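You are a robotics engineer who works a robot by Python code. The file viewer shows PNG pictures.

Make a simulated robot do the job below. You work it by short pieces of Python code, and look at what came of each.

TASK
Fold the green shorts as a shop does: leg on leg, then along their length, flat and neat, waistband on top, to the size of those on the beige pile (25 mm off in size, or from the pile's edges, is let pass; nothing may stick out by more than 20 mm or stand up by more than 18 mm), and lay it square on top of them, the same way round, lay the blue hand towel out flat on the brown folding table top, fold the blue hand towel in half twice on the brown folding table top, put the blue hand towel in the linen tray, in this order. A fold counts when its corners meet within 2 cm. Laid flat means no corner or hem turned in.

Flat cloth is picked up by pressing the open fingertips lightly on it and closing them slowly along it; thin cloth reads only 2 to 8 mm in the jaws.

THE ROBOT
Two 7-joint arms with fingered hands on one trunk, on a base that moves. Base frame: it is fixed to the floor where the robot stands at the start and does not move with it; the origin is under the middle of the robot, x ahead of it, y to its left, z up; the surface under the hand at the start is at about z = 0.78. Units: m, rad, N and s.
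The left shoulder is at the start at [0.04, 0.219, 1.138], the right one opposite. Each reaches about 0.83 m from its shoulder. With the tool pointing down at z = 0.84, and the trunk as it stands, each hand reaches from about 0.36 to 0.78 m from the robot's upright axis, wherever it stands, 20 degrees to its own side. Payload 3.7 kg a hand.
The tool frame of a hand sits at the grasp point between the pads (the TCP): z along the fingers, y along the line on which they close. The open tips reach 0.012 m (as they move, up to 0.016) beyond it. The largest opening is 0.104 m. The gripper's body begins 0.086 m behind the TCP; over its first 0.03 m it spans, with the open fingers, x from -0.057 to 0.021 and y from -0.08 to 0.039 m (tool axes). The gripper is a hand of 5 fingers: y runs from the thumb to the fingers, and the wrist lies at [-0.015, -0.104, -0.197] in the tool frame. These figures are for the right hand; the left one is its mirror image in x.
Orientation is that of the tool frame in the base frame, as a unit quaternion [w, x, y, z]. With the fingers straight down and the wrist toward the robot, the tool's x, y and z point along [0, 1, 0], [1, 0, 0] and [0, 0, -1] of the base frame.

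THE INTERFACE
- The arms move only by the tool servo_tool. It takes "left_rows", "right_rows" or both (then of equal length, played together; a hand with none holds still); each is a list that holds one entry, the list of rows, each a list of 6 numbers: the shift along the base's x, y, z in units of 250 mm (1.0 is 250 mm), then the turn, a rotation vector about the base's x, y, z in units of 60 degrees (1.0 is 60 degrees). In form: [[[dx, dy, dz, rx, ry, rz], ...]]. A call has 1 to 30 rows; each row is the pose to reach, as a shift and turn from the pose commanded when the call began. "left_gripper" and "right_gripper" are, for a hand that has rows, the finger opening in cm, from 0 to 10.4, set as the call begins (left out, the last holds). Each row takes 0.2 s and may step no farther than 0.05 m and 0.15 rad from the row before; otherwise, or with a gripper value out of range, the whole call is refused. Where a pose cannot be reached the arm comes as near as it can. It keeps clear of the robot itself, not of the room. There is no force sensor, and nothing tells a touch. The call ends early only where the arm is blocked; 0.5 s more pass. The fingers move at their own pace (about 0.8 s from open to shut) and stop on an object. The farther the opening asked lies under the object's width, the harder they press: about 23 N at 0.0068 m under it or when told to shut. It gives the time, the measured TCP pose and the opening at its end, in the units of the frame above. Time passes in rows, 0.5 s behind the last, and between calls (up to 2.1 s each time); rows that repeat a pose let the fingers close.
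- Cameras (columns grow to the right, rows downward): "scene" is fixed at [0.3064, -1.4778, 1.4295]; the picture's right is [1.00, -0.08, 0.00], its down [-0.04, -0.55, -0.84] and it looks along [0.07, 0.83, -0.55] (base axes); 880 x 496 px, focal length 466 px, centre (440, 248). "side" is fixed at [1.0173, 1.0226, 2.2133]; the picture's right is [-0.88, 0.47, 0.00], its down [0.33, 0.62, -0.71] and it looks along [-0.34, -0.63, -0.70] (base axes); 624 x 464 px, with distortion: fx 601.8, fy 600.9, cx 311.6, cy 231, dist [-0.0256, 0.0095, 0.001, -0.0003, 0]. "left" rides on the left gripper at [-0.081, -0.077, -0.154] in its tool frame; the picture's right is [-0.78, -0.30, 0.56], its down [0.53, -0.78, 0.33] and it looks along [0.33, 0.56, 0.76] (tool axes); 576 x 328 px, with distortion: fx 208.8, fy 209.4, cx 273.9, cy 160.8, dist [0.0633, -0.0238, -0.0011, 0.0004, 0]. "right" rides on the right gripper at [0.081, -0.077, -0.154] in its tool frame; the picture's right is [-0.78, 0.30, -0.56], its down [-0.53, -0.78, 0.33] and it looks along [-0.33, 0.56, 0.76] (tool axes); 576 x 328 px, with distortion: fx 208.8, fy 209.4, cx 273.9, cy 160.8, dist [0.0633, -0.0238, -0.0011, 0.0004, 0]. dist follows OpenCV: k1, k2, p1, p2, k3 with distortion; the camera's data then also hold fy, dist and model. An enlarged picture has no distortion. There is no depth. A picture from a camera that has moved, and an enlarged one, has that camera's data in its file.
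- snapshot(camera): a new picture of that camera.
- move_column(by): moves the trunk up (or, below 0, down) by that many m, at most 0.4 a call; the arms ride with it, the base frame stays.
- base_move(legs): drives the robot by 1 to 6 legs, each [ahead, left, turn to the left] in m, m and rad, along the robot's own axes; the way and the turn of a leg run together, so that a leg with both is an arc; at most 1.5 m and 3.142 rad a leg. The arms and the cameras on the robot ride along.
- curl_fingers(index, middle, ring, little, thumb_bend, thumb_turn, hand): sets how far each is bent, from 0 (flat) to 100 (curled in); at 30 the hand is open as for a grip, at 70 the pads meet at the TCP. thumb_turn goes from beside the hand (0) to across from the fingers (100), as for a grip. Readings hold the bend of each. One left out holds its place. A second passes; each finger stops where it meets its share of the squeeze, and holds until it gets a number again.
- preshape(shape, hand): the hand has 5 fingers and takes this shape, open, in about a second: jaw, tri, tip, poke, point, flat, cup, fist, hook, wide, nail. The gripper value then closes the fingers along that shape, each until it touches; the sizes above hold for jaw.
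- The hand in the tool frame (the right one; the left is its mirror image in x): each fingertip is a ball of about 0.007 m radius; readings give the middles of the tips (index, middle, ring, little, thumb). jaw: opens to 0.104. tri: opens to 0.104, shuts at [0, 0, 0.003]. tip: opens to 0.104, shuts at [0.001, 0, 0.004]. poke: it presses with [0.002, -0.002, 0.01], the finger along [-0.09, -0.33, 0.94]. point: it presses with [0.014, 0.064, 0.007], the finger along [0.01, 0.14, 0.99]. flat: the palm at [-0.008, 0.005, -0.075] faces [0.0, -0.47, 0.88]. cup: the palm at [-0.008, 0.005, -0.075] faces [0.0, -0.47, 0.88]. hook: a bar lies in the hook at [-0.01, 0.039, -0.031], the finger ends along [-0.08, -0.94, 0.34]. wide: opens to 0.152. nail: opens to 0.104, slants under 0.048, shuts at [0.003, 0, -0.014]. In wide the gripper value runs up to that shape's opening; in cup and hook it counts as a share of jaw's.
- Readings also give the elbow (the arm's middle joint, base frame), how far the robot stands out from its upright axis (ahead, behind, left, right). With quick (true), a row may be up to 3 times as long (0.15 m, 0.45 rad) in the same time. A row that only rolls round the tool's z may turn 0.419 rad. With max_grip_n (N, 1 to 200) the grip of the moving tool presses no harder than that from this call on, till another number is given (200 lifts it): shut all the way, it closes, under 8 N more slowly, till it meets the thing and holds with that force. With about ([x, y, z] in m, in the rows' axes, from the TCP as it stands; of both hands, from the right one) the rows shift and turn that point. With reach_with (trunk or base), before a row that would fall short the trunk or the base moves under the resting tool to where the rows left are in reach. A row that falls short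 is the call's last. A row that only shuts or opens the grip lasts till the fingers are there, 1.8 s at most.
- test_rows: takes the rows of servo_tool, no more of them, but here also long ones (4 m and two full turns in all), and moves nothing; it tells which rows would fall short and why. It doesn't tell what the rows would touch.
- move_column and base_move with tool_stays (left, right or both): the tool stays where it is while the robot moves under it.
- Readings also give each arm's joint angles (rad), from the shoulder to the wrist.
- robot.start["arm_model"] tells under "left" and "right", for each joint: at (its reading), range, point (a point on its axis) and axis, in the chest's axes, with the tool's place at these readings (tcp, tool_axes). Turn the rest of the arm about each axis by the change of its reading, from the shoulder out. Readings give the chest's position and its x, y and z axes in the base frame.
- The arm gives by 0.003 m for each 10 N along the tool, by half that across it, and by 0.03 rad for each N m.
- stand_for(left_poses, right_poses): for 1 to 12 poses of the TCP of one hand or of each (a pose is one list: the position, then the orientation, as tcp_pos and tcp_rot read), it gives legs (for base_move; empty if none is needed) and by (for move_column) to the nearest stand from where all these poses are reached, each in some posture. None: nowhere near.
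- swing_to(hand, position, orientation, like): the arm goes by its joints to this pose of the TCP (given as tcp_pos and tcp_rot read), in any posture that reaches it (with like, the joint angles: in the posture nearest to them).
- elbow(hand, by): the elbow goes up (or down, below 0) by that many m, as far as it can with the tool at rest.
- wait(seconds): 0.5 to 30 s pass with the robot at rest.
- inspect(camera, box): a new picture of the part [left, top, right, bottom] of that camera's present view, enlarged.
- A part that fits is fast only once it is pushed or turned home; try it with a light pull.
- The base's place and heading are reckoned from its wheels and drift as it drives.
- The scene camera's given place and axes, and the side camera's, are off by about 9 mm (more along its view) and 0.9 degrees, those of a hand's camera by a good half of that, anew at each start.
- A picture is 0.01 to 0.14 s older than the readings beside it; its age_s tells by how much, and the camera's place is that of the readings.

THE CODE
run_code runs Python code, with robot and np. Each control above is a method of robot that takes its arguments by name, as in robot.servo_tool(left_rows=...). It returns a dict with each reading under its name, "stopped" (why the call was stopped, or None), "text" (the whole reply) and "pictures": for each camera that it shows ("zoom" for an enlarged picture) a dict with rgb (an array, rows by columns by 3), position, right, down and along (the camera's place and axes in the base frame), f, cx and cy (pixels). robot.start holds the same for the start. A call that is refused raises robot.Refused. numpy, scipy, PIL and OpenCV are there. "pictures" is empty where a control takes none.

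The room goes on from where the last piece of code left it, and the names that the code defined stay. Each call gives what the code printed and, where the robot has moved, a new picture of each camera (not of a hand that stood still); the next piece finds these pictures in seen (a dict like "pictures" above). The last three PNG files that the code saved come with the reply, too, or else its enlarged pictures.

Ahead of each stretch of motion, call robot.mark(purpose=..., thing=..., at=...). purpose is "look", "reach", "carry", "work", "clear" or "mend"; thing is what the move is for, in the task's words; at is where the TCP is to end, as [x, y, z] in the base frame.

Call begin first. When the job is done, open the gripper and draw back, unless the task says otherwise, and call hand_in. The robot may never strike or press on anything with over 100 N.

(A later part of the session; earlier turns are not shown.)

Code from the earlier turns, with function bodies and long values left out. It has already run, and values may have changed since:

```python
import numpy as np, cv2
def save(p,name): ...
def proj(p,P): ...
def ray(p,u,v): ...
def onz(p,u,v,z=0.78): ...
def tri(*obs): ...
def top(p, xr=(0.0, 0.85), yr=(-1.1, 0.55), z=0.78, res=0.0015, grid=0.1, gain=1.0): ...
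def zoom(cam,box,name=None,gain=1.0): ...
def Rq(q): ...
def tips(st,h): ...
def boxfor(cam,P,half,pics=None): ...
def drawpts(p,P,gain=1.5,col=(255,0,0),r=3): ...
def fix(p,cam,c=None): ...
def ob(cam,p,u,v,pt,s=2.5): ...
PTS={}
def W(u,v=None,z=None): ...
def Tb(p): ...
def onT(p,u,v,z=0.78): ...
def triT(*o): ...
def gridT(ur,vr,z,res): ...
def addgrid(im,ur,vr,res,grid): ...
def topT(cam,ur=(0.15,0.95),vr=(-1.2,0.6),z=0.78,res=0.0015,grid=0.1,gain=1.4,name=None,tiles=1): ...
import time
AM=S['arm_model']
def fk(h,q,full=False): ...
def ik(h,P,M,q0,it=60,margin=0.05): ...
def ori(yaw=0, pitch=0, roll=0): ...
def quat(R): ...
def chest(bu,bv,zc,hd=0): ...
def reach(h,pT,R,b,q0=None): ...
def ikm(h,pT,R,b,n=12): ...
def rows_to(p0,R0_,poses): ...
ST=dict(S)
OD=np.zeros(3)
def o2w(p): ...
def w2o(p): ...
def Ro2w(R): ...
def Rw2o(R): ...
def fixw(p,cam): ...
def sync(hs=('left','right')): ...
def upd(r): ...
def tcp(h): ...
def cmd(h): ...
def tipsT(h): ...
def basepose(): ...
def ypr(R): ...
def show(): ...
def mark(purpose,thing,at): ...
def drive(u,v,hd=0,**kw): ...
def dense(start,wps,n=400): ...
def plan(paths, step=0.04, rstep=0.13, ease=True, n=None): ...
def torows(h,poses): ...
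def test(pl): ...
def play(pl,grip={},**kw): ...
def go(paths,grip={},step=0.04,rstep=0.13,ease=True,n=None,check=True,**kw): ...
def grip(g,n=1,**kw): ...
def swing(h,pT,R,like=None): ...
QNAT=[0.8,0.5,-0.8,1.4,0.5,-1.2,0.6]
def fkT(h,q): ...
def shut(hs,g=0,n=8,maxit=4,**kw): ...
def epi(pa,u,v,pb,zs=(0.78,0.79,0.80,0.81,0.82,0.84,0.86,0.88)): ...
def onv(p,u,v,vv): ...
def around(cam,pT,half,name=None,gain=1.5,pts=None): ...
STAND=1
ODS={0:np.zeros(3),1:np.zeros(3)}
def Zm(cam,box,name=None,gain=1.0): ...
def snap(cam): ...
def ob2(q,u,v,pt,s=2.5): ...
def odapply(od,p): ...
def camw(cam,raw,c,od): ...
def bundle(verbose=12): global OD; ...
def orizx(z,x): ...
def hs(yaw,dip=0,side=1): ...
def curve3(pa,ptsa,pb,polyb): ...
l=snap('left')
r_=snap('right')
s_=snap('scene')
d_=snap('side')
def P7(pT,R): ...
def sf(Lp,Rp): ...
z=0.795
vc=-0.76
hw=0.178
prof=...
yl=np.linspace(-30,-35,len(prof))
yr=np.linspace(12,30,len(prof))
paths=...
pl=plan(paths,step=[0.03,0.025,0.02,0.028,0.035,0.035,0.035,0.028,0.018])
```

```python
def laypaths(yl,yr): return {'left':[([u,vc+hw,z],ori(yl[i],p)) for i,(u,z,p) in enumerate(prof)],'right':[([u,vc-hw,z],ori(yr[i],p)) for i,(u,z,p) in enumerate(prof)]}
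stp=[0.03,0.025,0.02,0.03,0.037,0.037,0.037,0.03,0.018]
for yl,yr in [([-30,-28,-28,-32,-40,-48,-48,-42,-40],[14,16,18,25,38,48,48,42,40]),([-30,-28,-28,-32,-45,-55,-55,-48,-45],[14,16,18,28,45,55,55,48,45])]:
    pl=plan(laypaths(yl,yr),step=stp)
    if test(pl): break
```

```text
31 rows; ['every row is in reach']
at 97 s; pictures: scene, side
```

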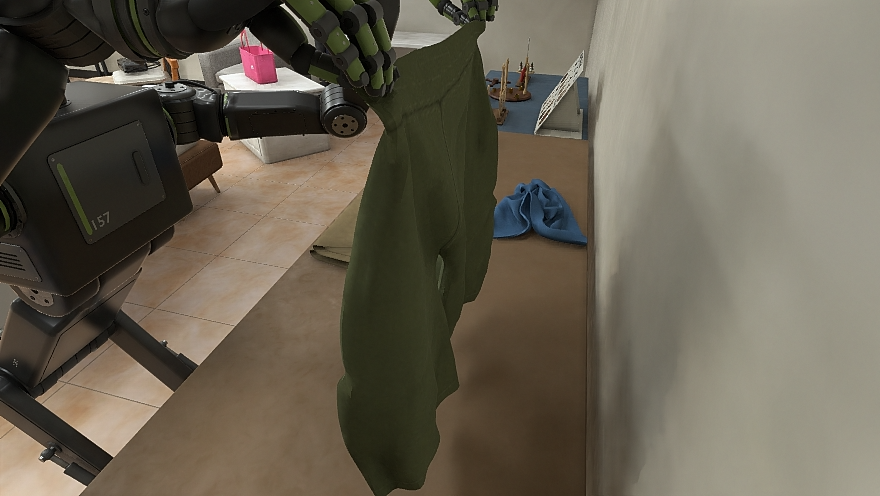

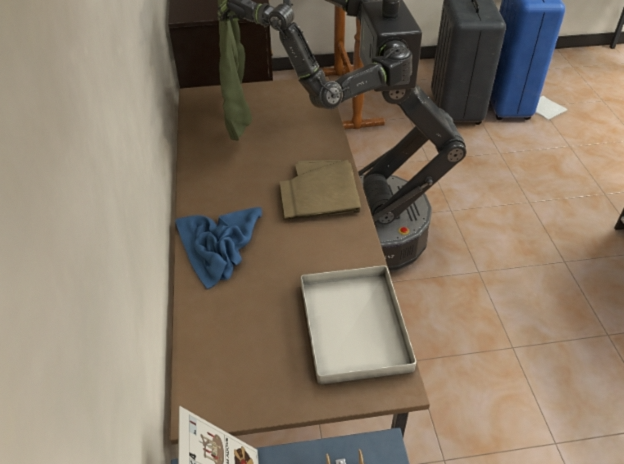

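```python
pl=plan(laypaths(yl,yr),step=stp,n=30)
print(len(pl['left']))
mark('carry','green shorts',[0.272,vc+hw,0.806])
play(pl);show()
def views(ur=(0.18,0.92),vr=(-1.15,-0.35),z=0.785,res=0.001,g=1.7,grid=0.05):
    topT('scene',ur=ur,vr=vr,z=z,res=res,grid=grid,name='a.png',gain=g,tiles=2)
    topT('side',ur=ur,vr=vr,z=z,res=res,grid=grid,name='b.png',gain=g,tiles=2)
views()
```

```text
30
t 103.5 base [ 0.013 -0.769  0.217] chest z 1.1365
left [ 0.2693 -0.5843  0.808 ] [-40.2  36.2  -0.1] w 0.0001 q [-0.85  0.27  0.32  2.38  1.56 -0.77 -1.25] elb [-0.16 -0.46  0.92]
right [ 0.269  -0.9403  0.8049] [40.  36.4  0.1] w 0.0 q [ 0.5   1.48 -1.79  2.38  1.58  0.69 -0.9 ] elb [ 0.07 -1.29  1.09]
at 104 s; pictures: scene, right, left, side, a.png, b.png
```

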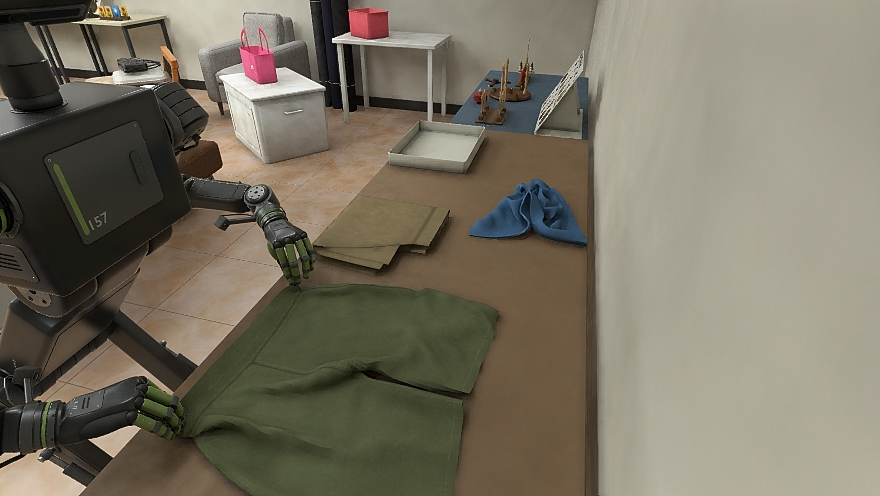

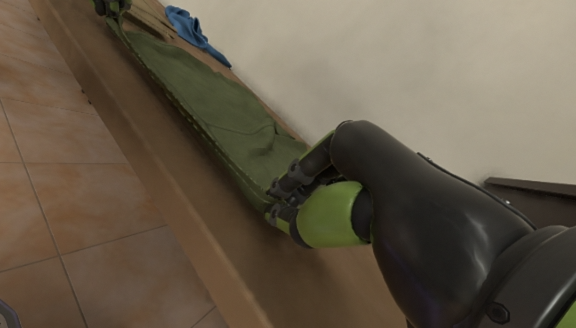

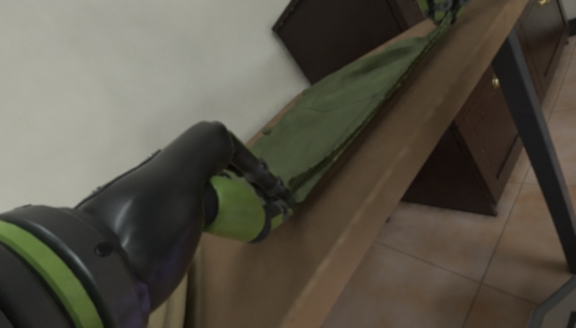

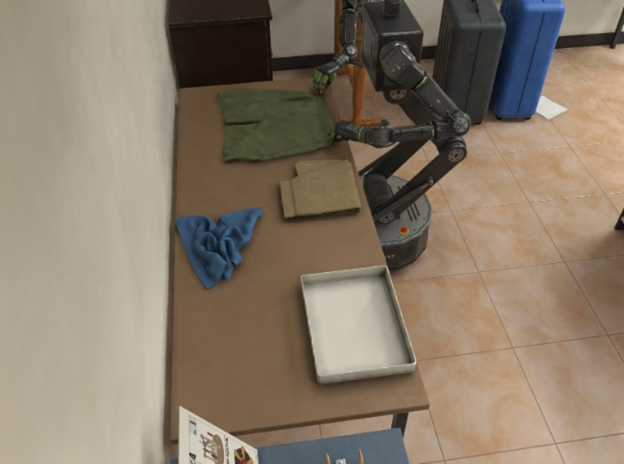

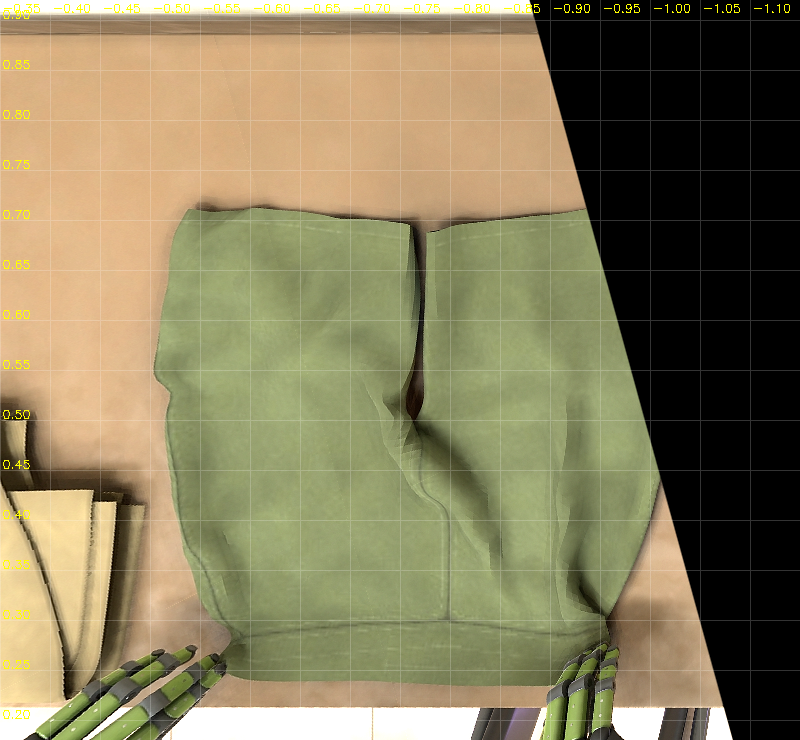

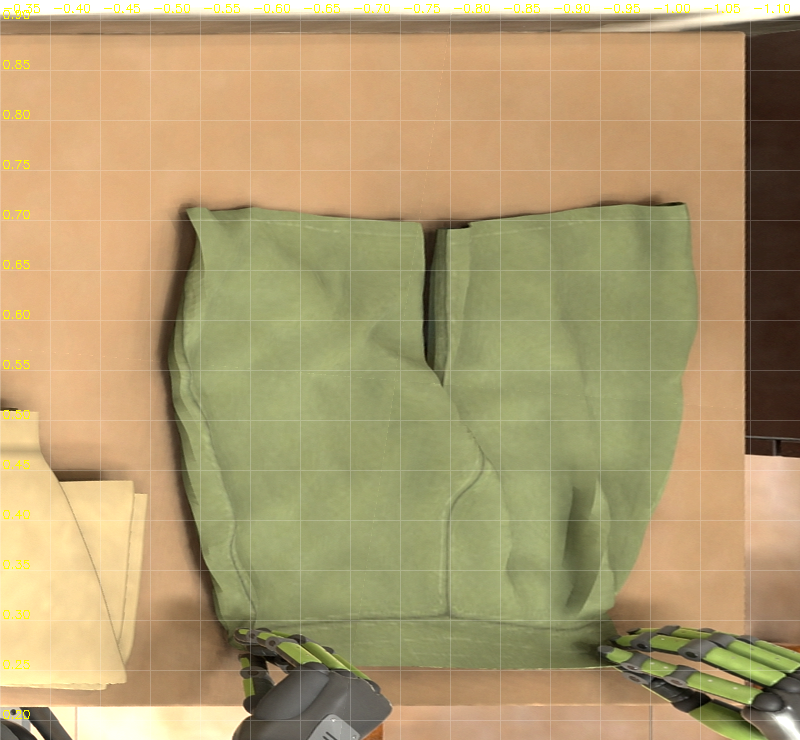

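```python
mark('clear','green shorts',[0.33,-0.50,0.95])
paths={'left':[([0.255,-0.555,0.812],ori(-44,34)),([0.26,-0.52,0.85],ori(-50,28)),([0.34,-0.50,0.95],ori(-60,12))],
       'right':[([0.255,-0.968,0.812],ori(44,34)),([0.26,-1.0,0.85],ori(50,28)),([0.34,-1.02,0.95],ori(60,12))]}
pl=plan(paths,step=[0.015,0.025,0.04])
if test(pl):
    grip({'left':3.0,'right':3.0},n=2);print(ST['left_width'],ST['right_width'])
    play(pl);show();views()
    Zm('scene',[140,260,520,496],'c.png',1.8)
```

```text
10 rows; ['every row is in reach']
0.0312 0.0308
t 109.0 base [ 0.013 -0.769  0.217] chest z 1.1378
left [ 0.3403 -0.4989  0.9512] [-59.9  12.2   0.1] w 0.0312 q [-0.53  1.28  0.63  2.29  1.87 -1.04 -0.58] elb [ 0.03 -0.24  1.06]
right [ 0.3406 -1.0197  0.9499] [59.6 12.2  0. ] w 0.0324 q [-0.14  2.32 -0.43  2.31  0.51  0.43  0.97] elb [ 0.1  -1.22  1.34]
at 109 s; pictures: scene, right, left, side, a.png, b.png, c.png
```

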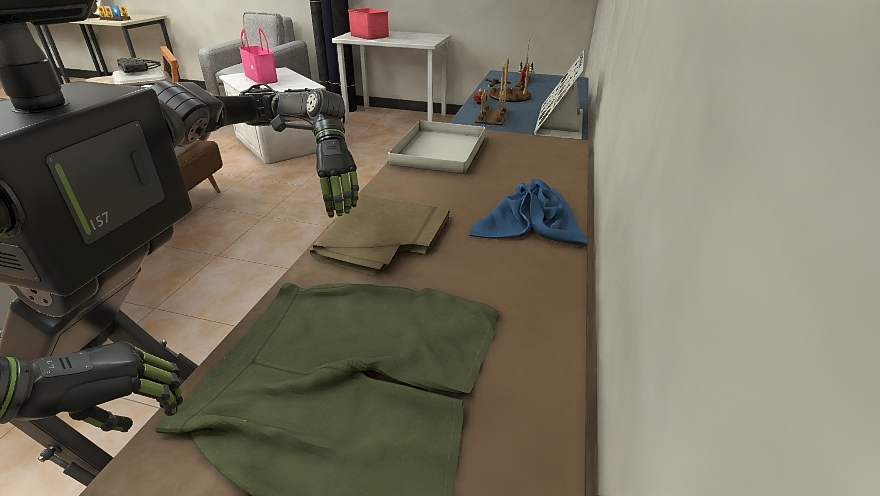

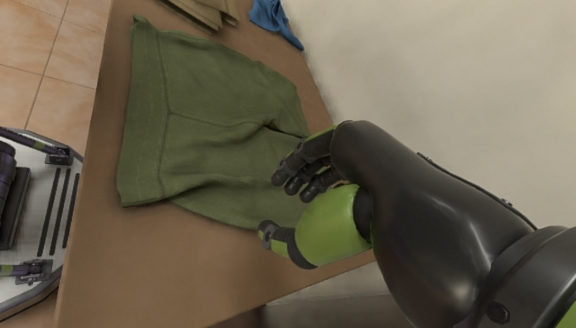

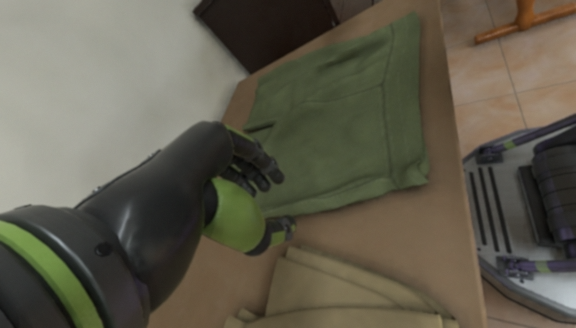

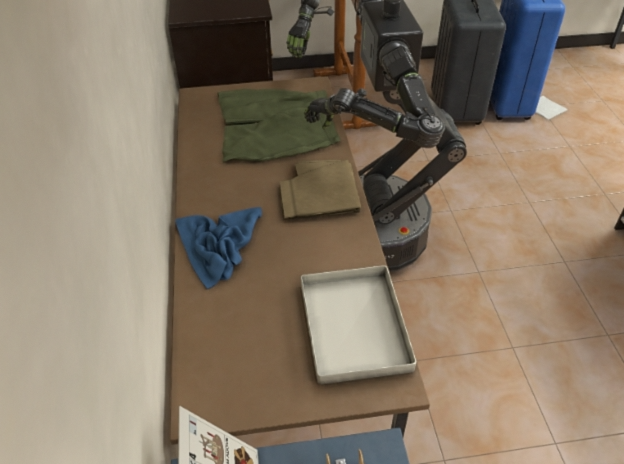

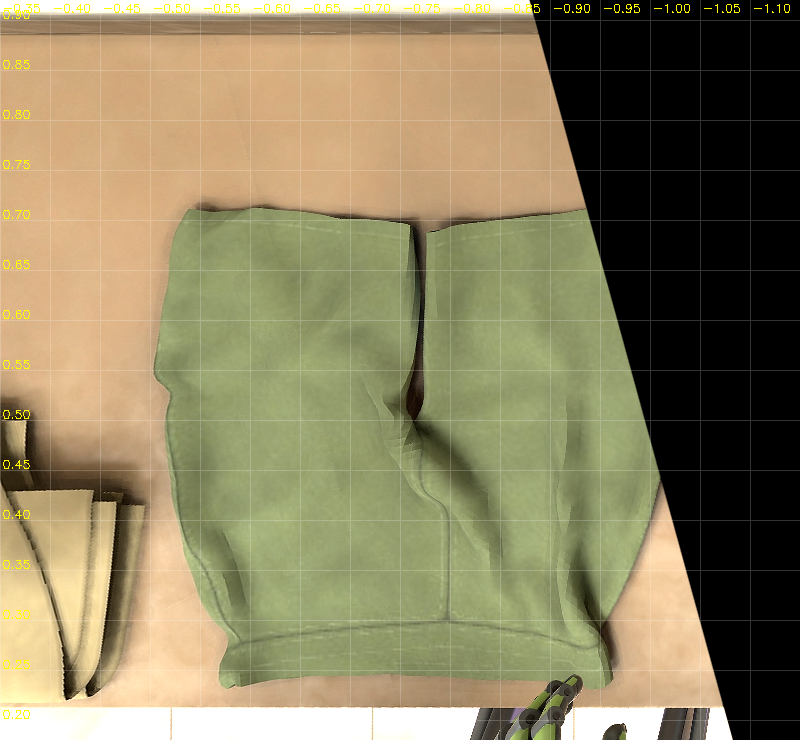

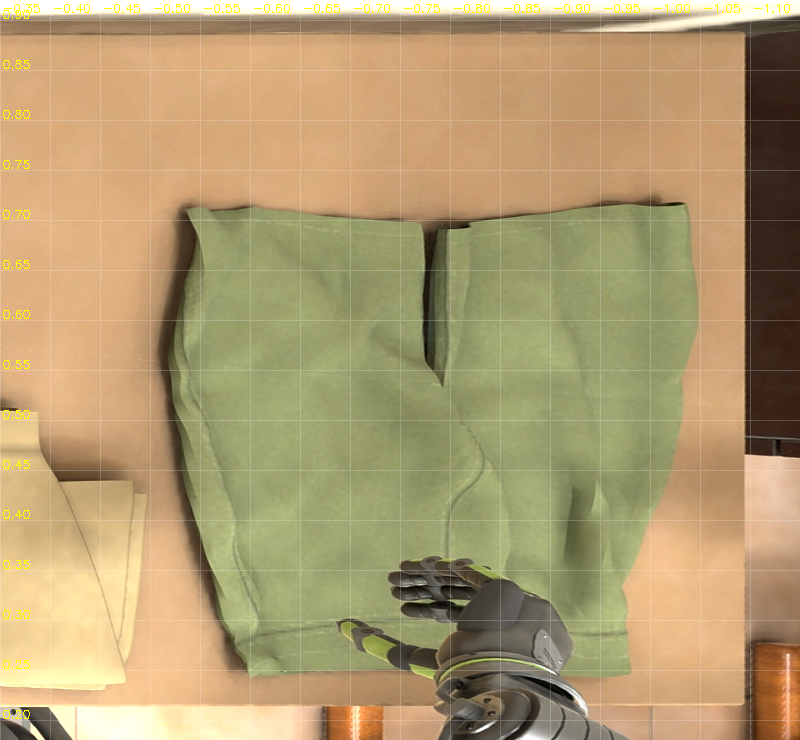

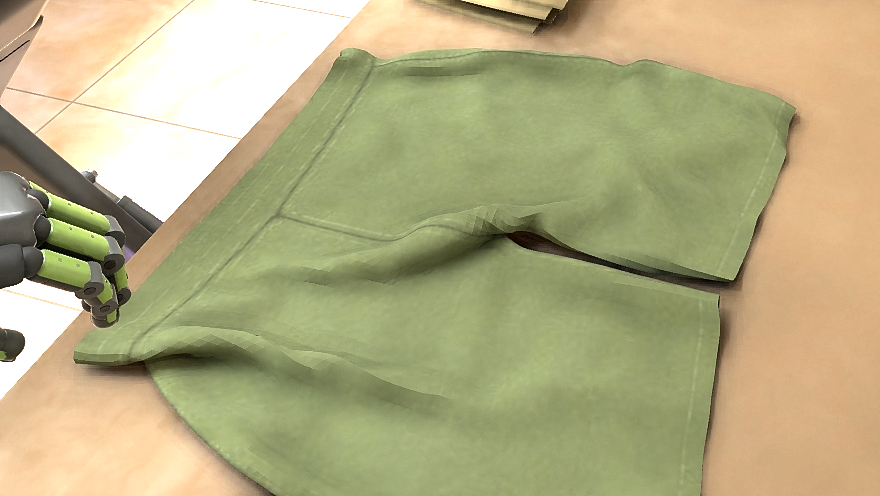

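```python
h1=Zm('left',[300,130,460,240],'a.png',2.0)
h2=Zm('right',[90,135,260,245],'b.png',2.0)
h3=around('side',[0.30,-0.58,0.79],52,'c.png',1.9)
```

```text
at 109 s; pictures: a.png, b.png, c.png
```

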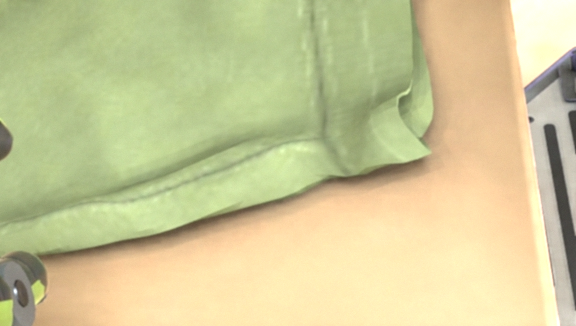

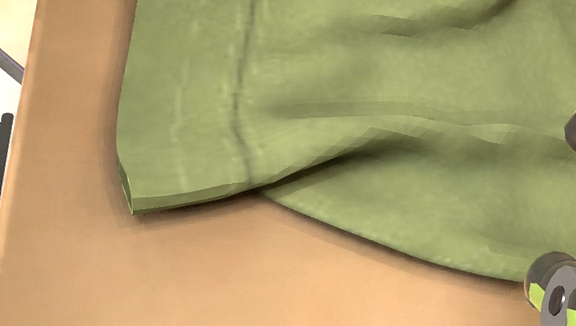

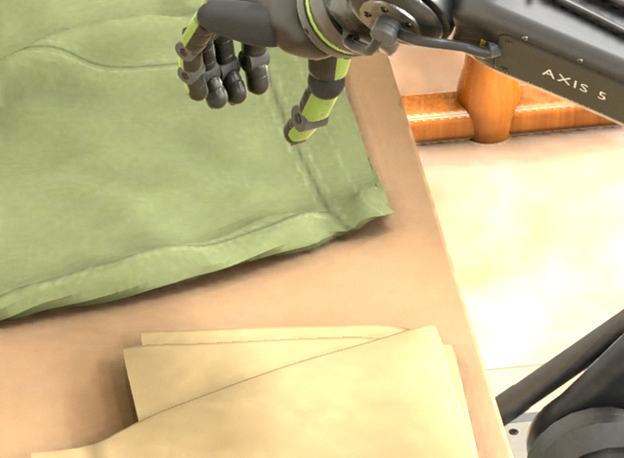

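```python
print('corner',triT((h1,430,152),(h3,392,213)))
print('junction',triT((h1,325,138),(h3,326,212)))
print('rim crease',triT((h1,400,97),(h3,362,187)))
k1=around('scene',[0.26,-0.58,0.79],73,'a.png',1.9)
k2=around('side',[0.66,-0.55,0.79],52,'b.png',1.9)
k3=around('scene',[0.66,-0.55,0.79],73,'c.png',1.9)
```

```text
corner (array([ 0.2464, -0.5875,  0.7939]), [0.0003, 0.0003])
junction (array([ 0.2882, -0.5997,  0.7902]), [0.0005, 0.0005])
rim crease (array([ 0.2587, -0.6181,  0.7929]), [0.0028, 0.0028])
at 109 s; pictures: a.png, b.png, c.png
```

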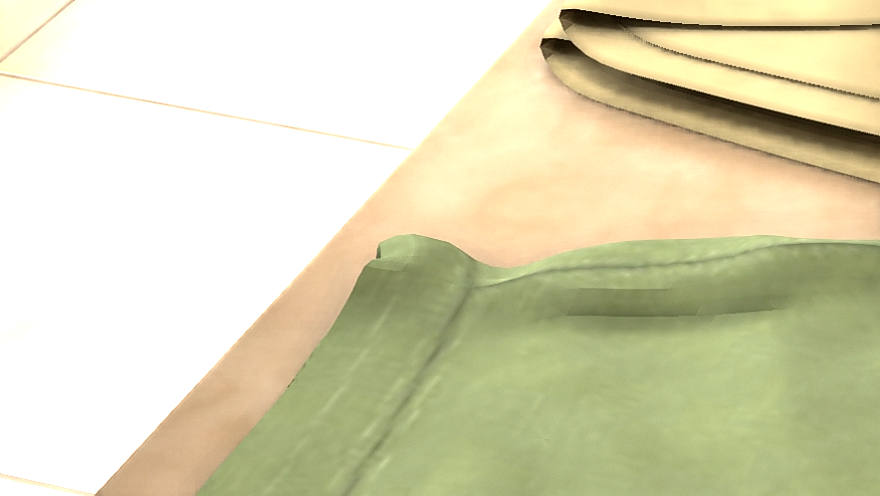

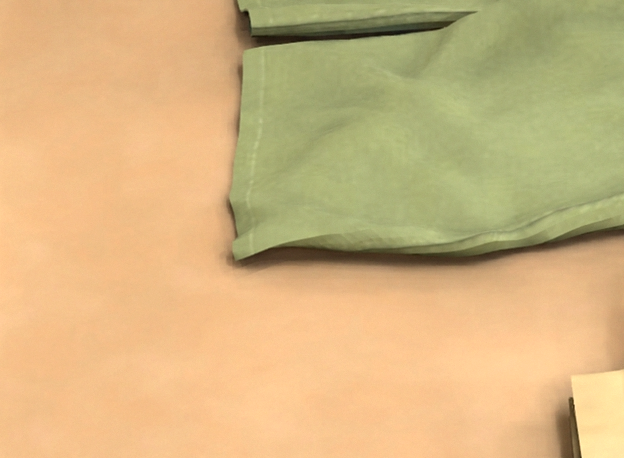

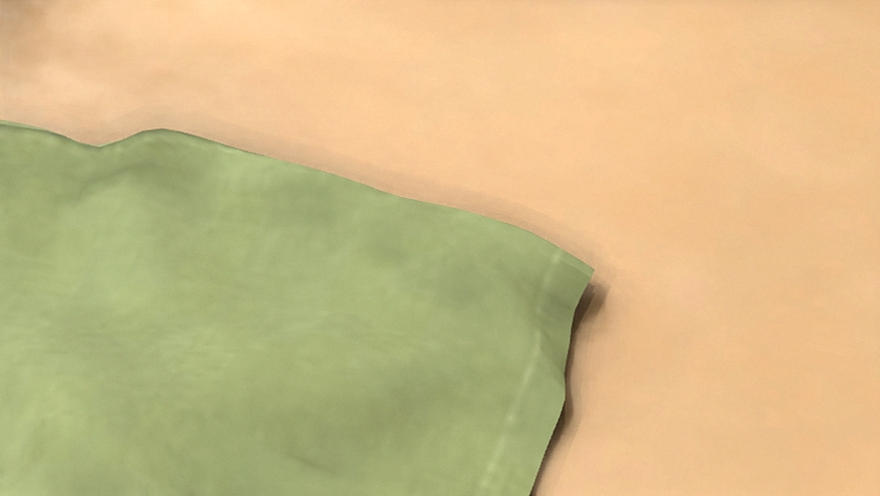

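```python
print('hem corner',triT((k2,236,261),(k3,594,270)))
def boxd(p,lo,hi): return np.linalg.norm(np.maximum(0,np.maximum(lo-p,p-hi)),axis=-1)
def clear(h,q):
    P,M,pts,_=fk(h,q,True);sg=1 if h=='right' else -1
    el=pts[3];wr=pts[5];cam=P+M@np.array([0.081*sg,-0.077,-0.154])
    sm=np.vstack([el+(wr-el)*t for t in np.linspace(0,1,5)]+[wr+(P-wr)*t for t in(0.3,0.6)]+[cam])
    d=np.minimum(boxd(sm,np.array([-0.11,-0.15,-0.2]),np.array([0.11,0.15,0.07])),boxd(sm,np.array([-0.25,-0.12,-0.5]),np.array([0.06,0.12,-0.2])))
    return d.min()-0.05
def qmargin(h,q):
    rg=np.array(AM[h]['range']);return min((q-rg[:,0]).min(),(rg[:,1]-q).min())
SEEDS=[QNAT,[0.4,1.0,-0.6,2.0,0.8,-1.3,0.5],[1.2,0.8,-1.3,1.8,0.8,-1.1,1.0]]
def best(h,p,R,b):
    o=None
    for s in SEEDS:
        q,e=reach(h,p,R,b,s)
        if e<0.002:
            sc=min(clear(h,q)*5,qmargin(h,q),q[3]-0.3)
            if o is None or sc>o[0]: o=(round(sc,2),q.round(2).tolist(),round(clear(h,q),3))
    return o
for hd in (-45,-60,-75):
  for bv in (-0.15,-0.25,-0.35):
    b=(0.04,bv,1.138,hd)
    print(hd,bv,'L',best('left',[0.69,-0.545,0.795],ori(-80,3),b),'\n     R',best('right',[0.27,-0.55,0.80],ori(-80,3),b),best('right',[0.27,-0.55,0.80],ori(90,3),b))
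```

```text
hem corner (array([ 0.7113, -0.5367,  0.7839]), [0.0001, 0.0001])
-45 -0.15 L None 
     R (np.float64(0.1), [0.98, 0.5, -1.41, 1.97, 0.38, -1.91, 1.88], np.float64(0.159)) (np.float64(0.5), [1.21, 0.54, -1.44, 1.23, 1.99, -1.51, -1.74], np.float64(0.237))
-45 -0.25 L (np.float64(0.52), [1.21, 0.57, -1.35, 0.82, 1.68, -0.75, -0.55], np.float64(0.246)) 
     R (np.float64(0.05), [1.28, 0.25, -1.83, 2.04, 0.72, -1.96, 2.41], np.float64(0.112)) (np.float64(0.71), [1.21, 0.53, -1.52, 1.56, 1.96, -1.3, -1.47], np.float64(0.218))
-45 -0.35 L (np.float64(0.89), [0.83, 0.79, -0.76, 1.19, 1.36, -0.96, -0.53], np.float64(0.258)) 
     R (np.float64(0.06), [1.4, -0.1, -1.98, 1.99, 1.0, -1.95, 2.78], np.float64(0.041)) (np.float64(0.73), [1.22, 0.42, -1.63, 1.75, 1.87, -1.1, -1.19], np.float64(0.147))
-60 -0.15 L (np.float64(0.46), [1.01, 0.61, -0.73, 0.76, 1.23, -0.91, -0.5], np.float64(0.241)) 
     R (np.float64(0.2), [1.03, 0.22, -1.46, 1.76, 0.36, -1.8, 1.73], np.float64(0.163)) (np.float64(0.37), [1.27, 0.09, -1.49, 0.82, 1.98, -1.63, -1.92], np.float64(0.194))
-60 -0.25 L (np.float64(0.9), [0.74, 0.93, -0.68, 1.2, 1.33, -0.89, -0.38], np.float64(0.277)) 
     R (np.float64(0.05), [1.12, 0.05, -1.69, 1.87, 0.51, -1.96, 2.07], np.float64(0.102)) (np.float64(0.56), [1.24, 0.16, -1.56, 1.26, 1.98, -1.42, -1.6], np.float64(0.198))
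-60 -0.35 L (np.float64(1.08), [0.37, 1.19, -0.47, 1.44, 1.5, -0.8, -0.43], np.float64(0.312)) 
     R (np.float64(0.08), [1.35, -0.27, -1.95, 1.86, 0.88, -1.92, 2.54], np.float64(0.015)) (np.float64(0.5), [1.24, 0.1, -1.64, 1.51, 1.93, -1.22, -1.35], np.float64(0.161))
-75 -0.15 L (np.float64(0.82), [0.64, 1.06, -0.59, 1.12, 1.35, -0.82, -0.31], np.float64(0.295)) 
     R (np.float64(0.34), [1.06, -0.06, -1.52, 1.55, 0.36, -1.67, 1.6], np.float64(0.156)) None
-75 -0.25 L (np.float64(1.1), [0.18, 1.42, -0.5, 1.42, 1.67, -0.56, -0.31], np.float64(0.333)) 
     R (np.float64(0.11), [0.96, -0.16, -1.6, 1.7, 0.29, -1.9, 1.75], np.float64(0.074)) (np.float64(0.17), [1.25, -0.23, -1.6, 0.89, 1.99, -1.55, -1.8], np.float64(0.167))
-75 -0.35 L (np.float64(0.56), [0.87, 1.73, -1.52, 1.58, 2.31, -0.31, -0.81], np.float64(0.336)) 
     R (np.float64(-0.17), [0.17, -0.35, -1.34, 1.75, -0.65, -1.95, 1.14], np.float64(-0.034)) (np.float64(0.19), [1.23, -0.21, -1.67, 1.25, 1.97, -1.35, -1.51], np.float64(0.149))
at 109 s; pictures: none, as the robot has not moved
```

```python
def newstand():
    global STAND,OD
    STAND+=1;ODS[STAND]=ODS[STAND-1].copy();OD=ODS[STAND]
def drive2(u,v,hd,**kw):
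    # trust the commanded leg more than the wheels for the first guess
    global OD
    r=drive(u,v,hd,**kw);newstand();return r
mark('reach','green shorts',[0.27,-0.60,0.795])
r=drive2(0.04,-0.37,-45);show()
TLw=tipsT('left');TRw=tipsT('right')
d1=around('scene',TLw,73,'a.png',pts=TLw);d2=around('side',TLw,52,'b.png',pts=TLw);d3=around('scene',TRw,73,'c.png',pts=TRw)
print(proj(d1,W(TLw)).round(),proj(d2,W(TLw)).round(),proj(d3,W(TRw)).round())
```

```text
t 112.2 base [  0.054  -0.335 -45.906] chest z 1.1368
left [ 0.4686 -0.3906  0.9506] [-1.06e+02  1.22e+01  1.00e-01] w 0.0312 q [-0.53  1.28  0.63  2.29  1.87 -1.04 -0.58] elb [0.44 0.02 1.06]
right [ 0.0938 -0.7496  0.9489] [13.4 12.2  0. ] w 0.0324 q [-0.14  2.31 -0.43  2.31  0.51  0.42  0.97] elb [-0.22 -0.72  1.34]
[[379. 256.]
 [419. 266.]
 [458. 268.]
 [492. 247.]
 [463. 236.]] [[351. 228.]
 [323. 228.]
 [294. 221.]
 [268. 203.]
 [328. 287.]] [[513. 221.]
 [479. 256.]
 [445. 275.]
 [401. 269.]
 [366. 252.]]
at 112 s; pictures: scene, right, left, side, a.png, b.png, c.png
```

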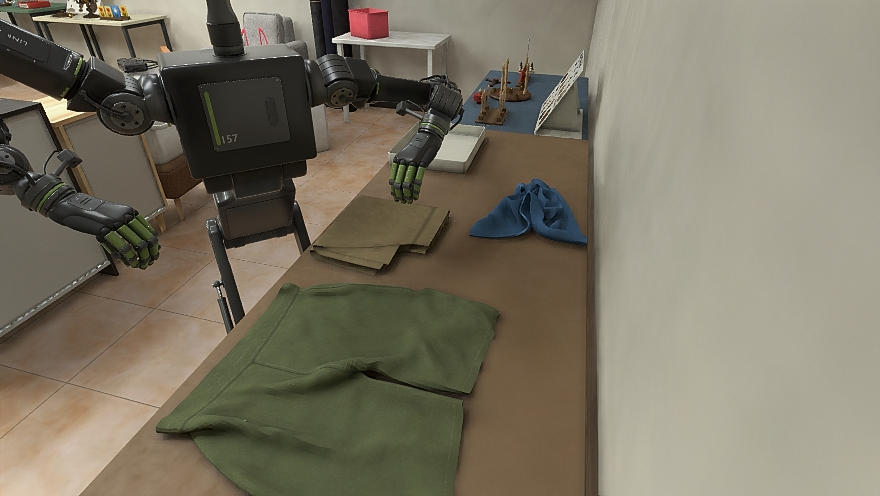

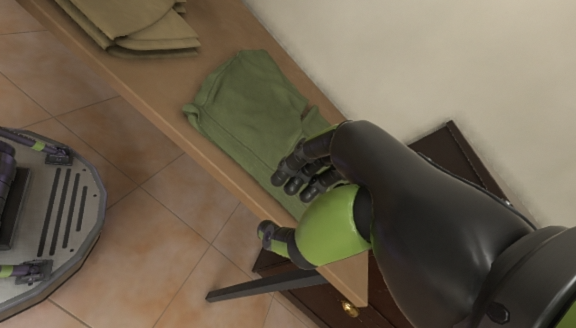

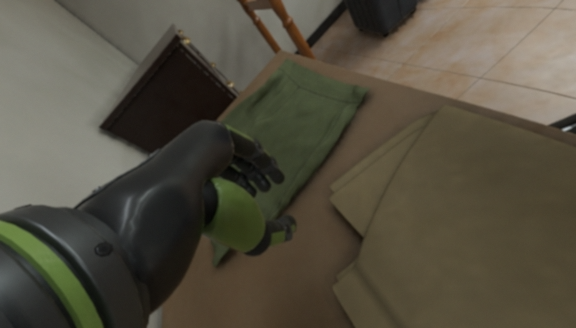

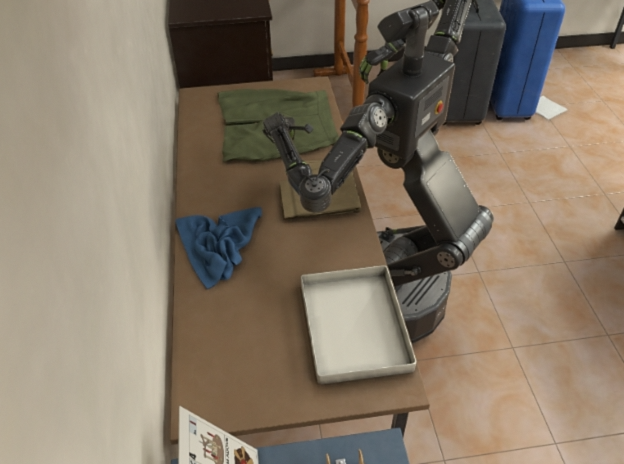

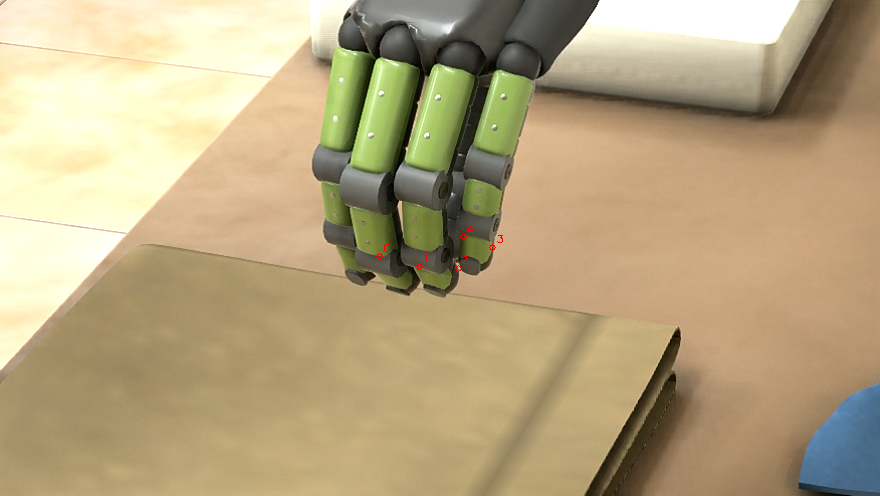

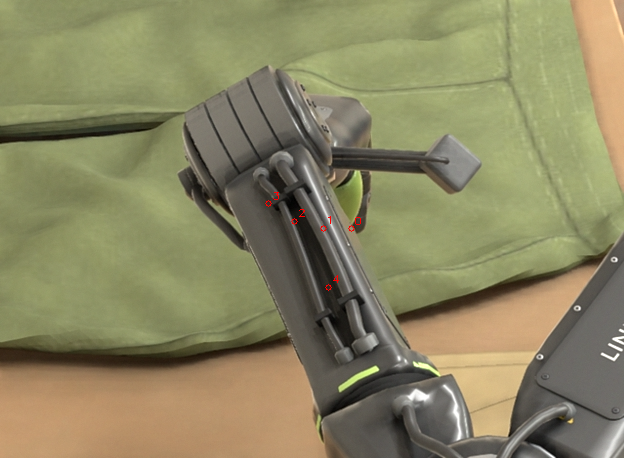

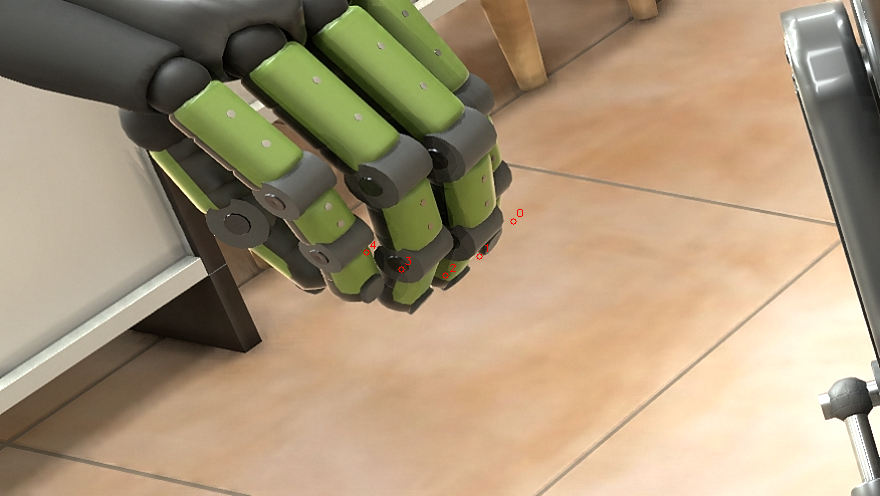

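```python
PL=np.array([Tb(PTS['pL']),Tb(PTS['pW2']),[0.2464,-0.5875,0.7939],[0.7113,-0.5367,0.7839]])
m1=Zm('left',[190,60,470,320]);save(drawpts(m1,W(PL),2.0),'a.png');print(proj(m1,W(PL)).round())
m2=Zm('right',[90,0,300,130]);save(drawpts(m2,W(PL),2.0),'b.png');print(proj(m2,W(PL)).round())
m3=Zm('left',[300,160,420,300]);save(drawpts(m3,W(PL),2.0),'c.png');print(proj(m3,W(PL)).round())
```

```text
[[287. 168.]
 [291. 276.]
 [335.  31.]
 [144. 258.]]
[[298.  98.]
 [266.  11.]
 [260. 281.]
 [460. 127.]]
[[ 212.   77.]
 [ 219.  277.]
 [ 301. -177.]
 [ -52.  244.]]
at 112 s; pictures: a.png, b.png, c.png
```

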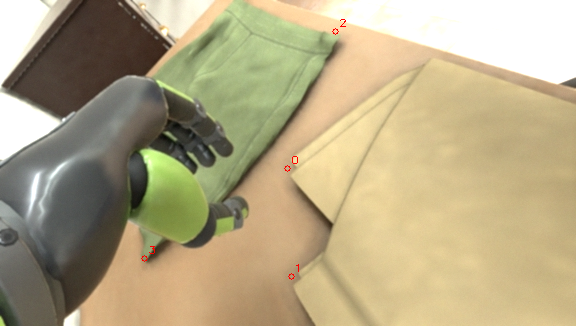

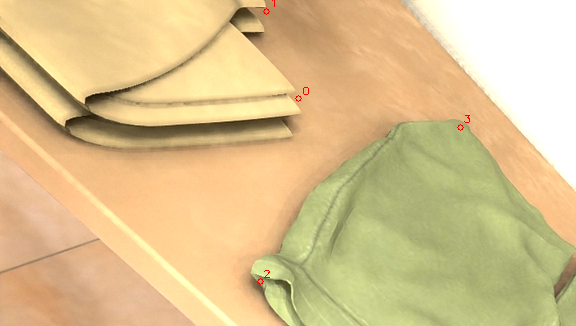

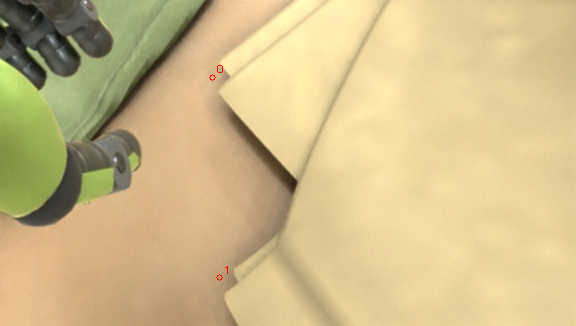

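```python
TLo=tips(ST,'left');TRo=tips(ST,'right')
ob2(d1,363,269,TLo[0],5);ob2(d1,400,277,TLo[1],5);ob2(d1,438,279,TLo[2],5);ob2(d3,352,282,TRo[3],6);ob2(d3,404,292,TRo[2],6)
ob2(m3,219,92,'pL',2);ob2(m3,224,296,'pW2',2);ob2(m2,294,94,'pL',2);ob2(m2,264,6,'pW2',2.5)
ob2(m1,143,263,'g_hl',2.5);ob2(k2,236,261,'g_hl');ob2(k3,594,270,'g_hl')
ob2(m1,340,36,'g_wl',2);ob2(h1,430,152,'g_wl',2);ob2(h3,392,213,'g_wl');ob2(m2,252,273,'g_wl',3)
t0=time.time();bundle(16);print(time.time()-t0)
for k in('g_hl','g_wl','pL','pW1','pW2'): print(k,Tb(PTS[k]).round(4))
show()
paths={'left':[([0.62,-0.50,0.93],ori(-90,6)),([0.69,-0.545,0.87],ori(-82,2))],'right':[([0.20,-0.68,0.93],ori(55,6)),([0.272,-0.602,0.87],ori(88,2))]}
pl=plan(paths);test(pl)
```

```text
rms 0.53 OD [-0.0007  0.0116  0.0018] base [  0.0503  -0.3437 -45.8165]
  scene tip [-0.4 -0.6]
  scene tip [ 0.1 -0.1]
  scene tip [ 0.4 -0.1]
  scene tip [0.8 0.5]
  scene tip [-0.2 -0.1]
  left pL [-0.7 -0.7]
  left pW2 [-0.1  0.5]
  right pL [-0.5 -0.8]
  right pW2 [-0.3  0.1]
  left g_hl [0.4 0.4]
  side g_hl [-0.  -0.2]
  scene g_hl [0. 0.]
  left g_wl [-0.6 -0.6]
  left g_wl [0.1 0.1]
  side g_wl [-0.1  0.4]
  right g_wl [ 0.2 -0.1]
10.752951622009277
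g_hl [ 0.7115 -0.5352  0.7849]
g_wl [ 0.2464 -0.587   0.7921]
pL [ 0.4413 -0.4616  0.8   ]
pW1 [ 0.5132 -0.1729  0.8057]
pW2 [ 0.5105 -0.3654  0.8037]
t 112.2 base [  0.05   -0.344 -45.816] chest z 1.1368
left [ 0.4651 -0.3991  0.9506] [-1.06e+02  1.22e+01  1.00e-01] w 0.0312 q [-0.53  1.28  0.63  2.29  1.87 -1.04 -0.58] elb [0.43 0.01 1.06]
right [ 0.0909 -0.7587  0.9489] [13.5 12.2  0. ] w 0.0324 q [-0.14  2.31 -0.43  2.31  0.51  0.42  0.97] elb [-0.22 -0.73  1.34]
12 rows; ['every row is in reach']
at 112 s; pictures: scene, side
```

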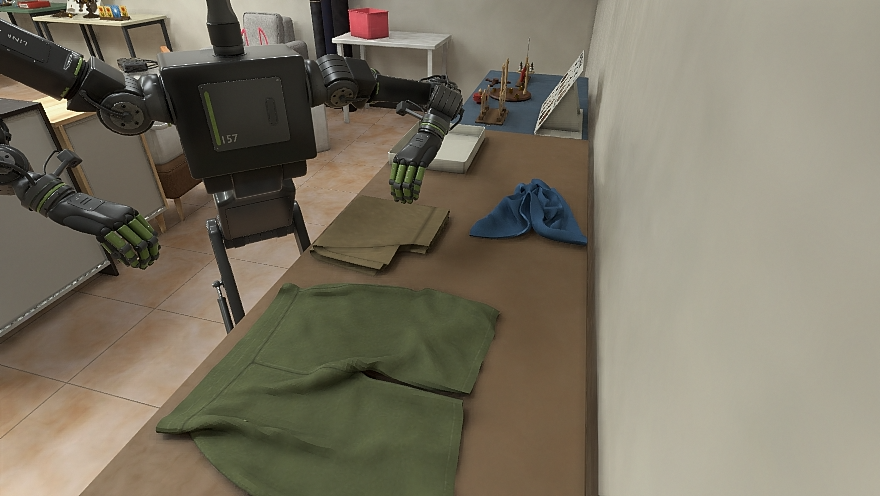

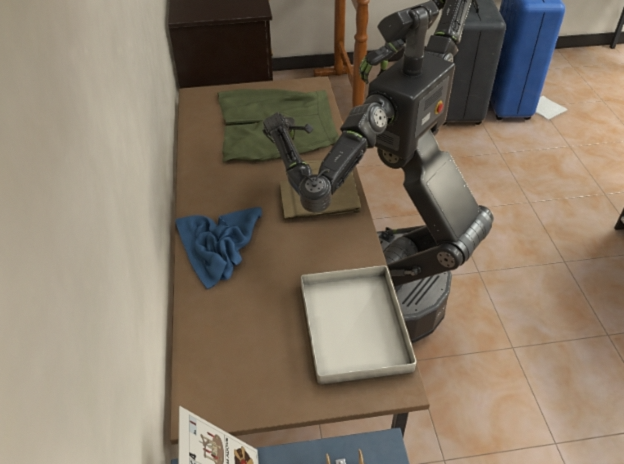

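```python
RL=ori(-85,0);RR=ori(88,0)
gl=np.array([0.688,-0.543,0.7935]);gr=np.array([0.272,-0.604,0.7945])
up=np.array([0,0,1.])
pa={'left':[([0.62,-0.50,0.92],ori(-92,5)),(gl+0.05*up,RL),(gl,RL)],'right':[([0.21,-0.67,0.91],ori(58,5)),(gr+0.05*up,RR),(gr,RR)]}
pb={'left':[([0.70,-0.455,0.82],RL),([0.70,-0.55,1.0],ori(-80,10)),([0.70,-0.74,1.06],ori(-75,15))],'right':[([0.272,-0.545,0.82],RR),([0.272,-0.61,0.92],RR),([0.272,-0.74,0.96],RR)]}
test(plan({h:pa[h]+pb[h] for h in pa}))
test(plan({h:pa[h]+pb[h][:2] for h in pa}));
```

```text
27 rows; ['every row is in reach']
23 rows; ['every row is in reach']
at 112 s; pictures: scene, side
```

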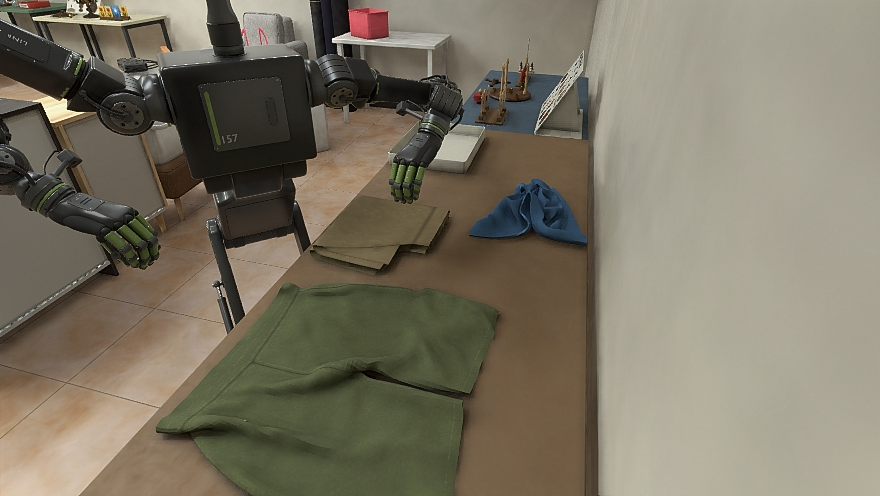

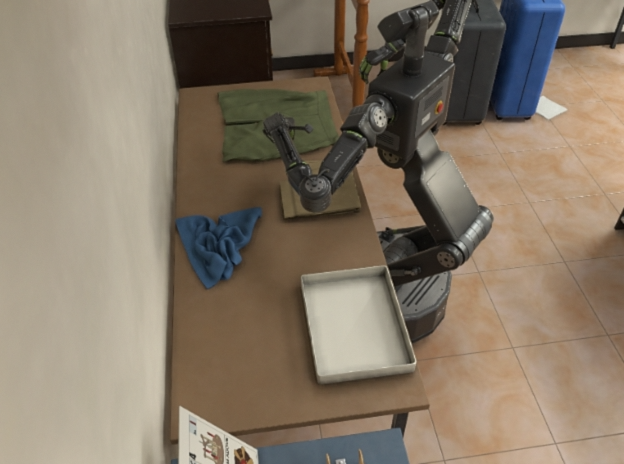

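```python
mark('reach','green shorts',gl)
go({h:[pa[h][0],(pa[h][2][0]+0.03*up,pa[h][2][1])] for h in pa},grip={'left':3.4,'right':4.4},step=[0.04,0.03])
show()
def foot(h,z=0.785):
    t=tipsT(h).copy();t[:,2]=z;return t
def handview(h,name,z=0.785,g=2.0,box=None):
    box=box or ([200,130,380,290] if h=='left' else [190,140,370,300])
    q=Zm(h,box);save(drawpts(q,W(foot(h,z)),g),name);return q
n1=handview('left','a.png');n2=handview('right','b.png')
n3=around('scene',[0.27,-0.60,0.80],73,'c.png',1.8,pts=np.vstack([tipsT('right'),foot('right')]))
```

```text
12 rows; ['every row is in reach']
t 118.3 base [  0.05   -0.344 -45.816] chest z 1.137
left [ 0.6875 -0.5402  0.8229] [-85.3  -0.    0. ] w 0.0345 q [ 0.79  0.75 -0.55  1.24  1.25 -1.2  -0.58] elb [ 0.51 -0.21  0.98]
right [ 0.2709 -0.6056  0.8234] [88.  -0.1 -0. ] w 0.0447 q [ 0.89  0.42 -1.07  1.75 -1.56  1.58  1.98] elb [ 0.   -0.77  0.96]
at 118 s; pictures: scene, right, left, side, a.png, b.png, c.png
```

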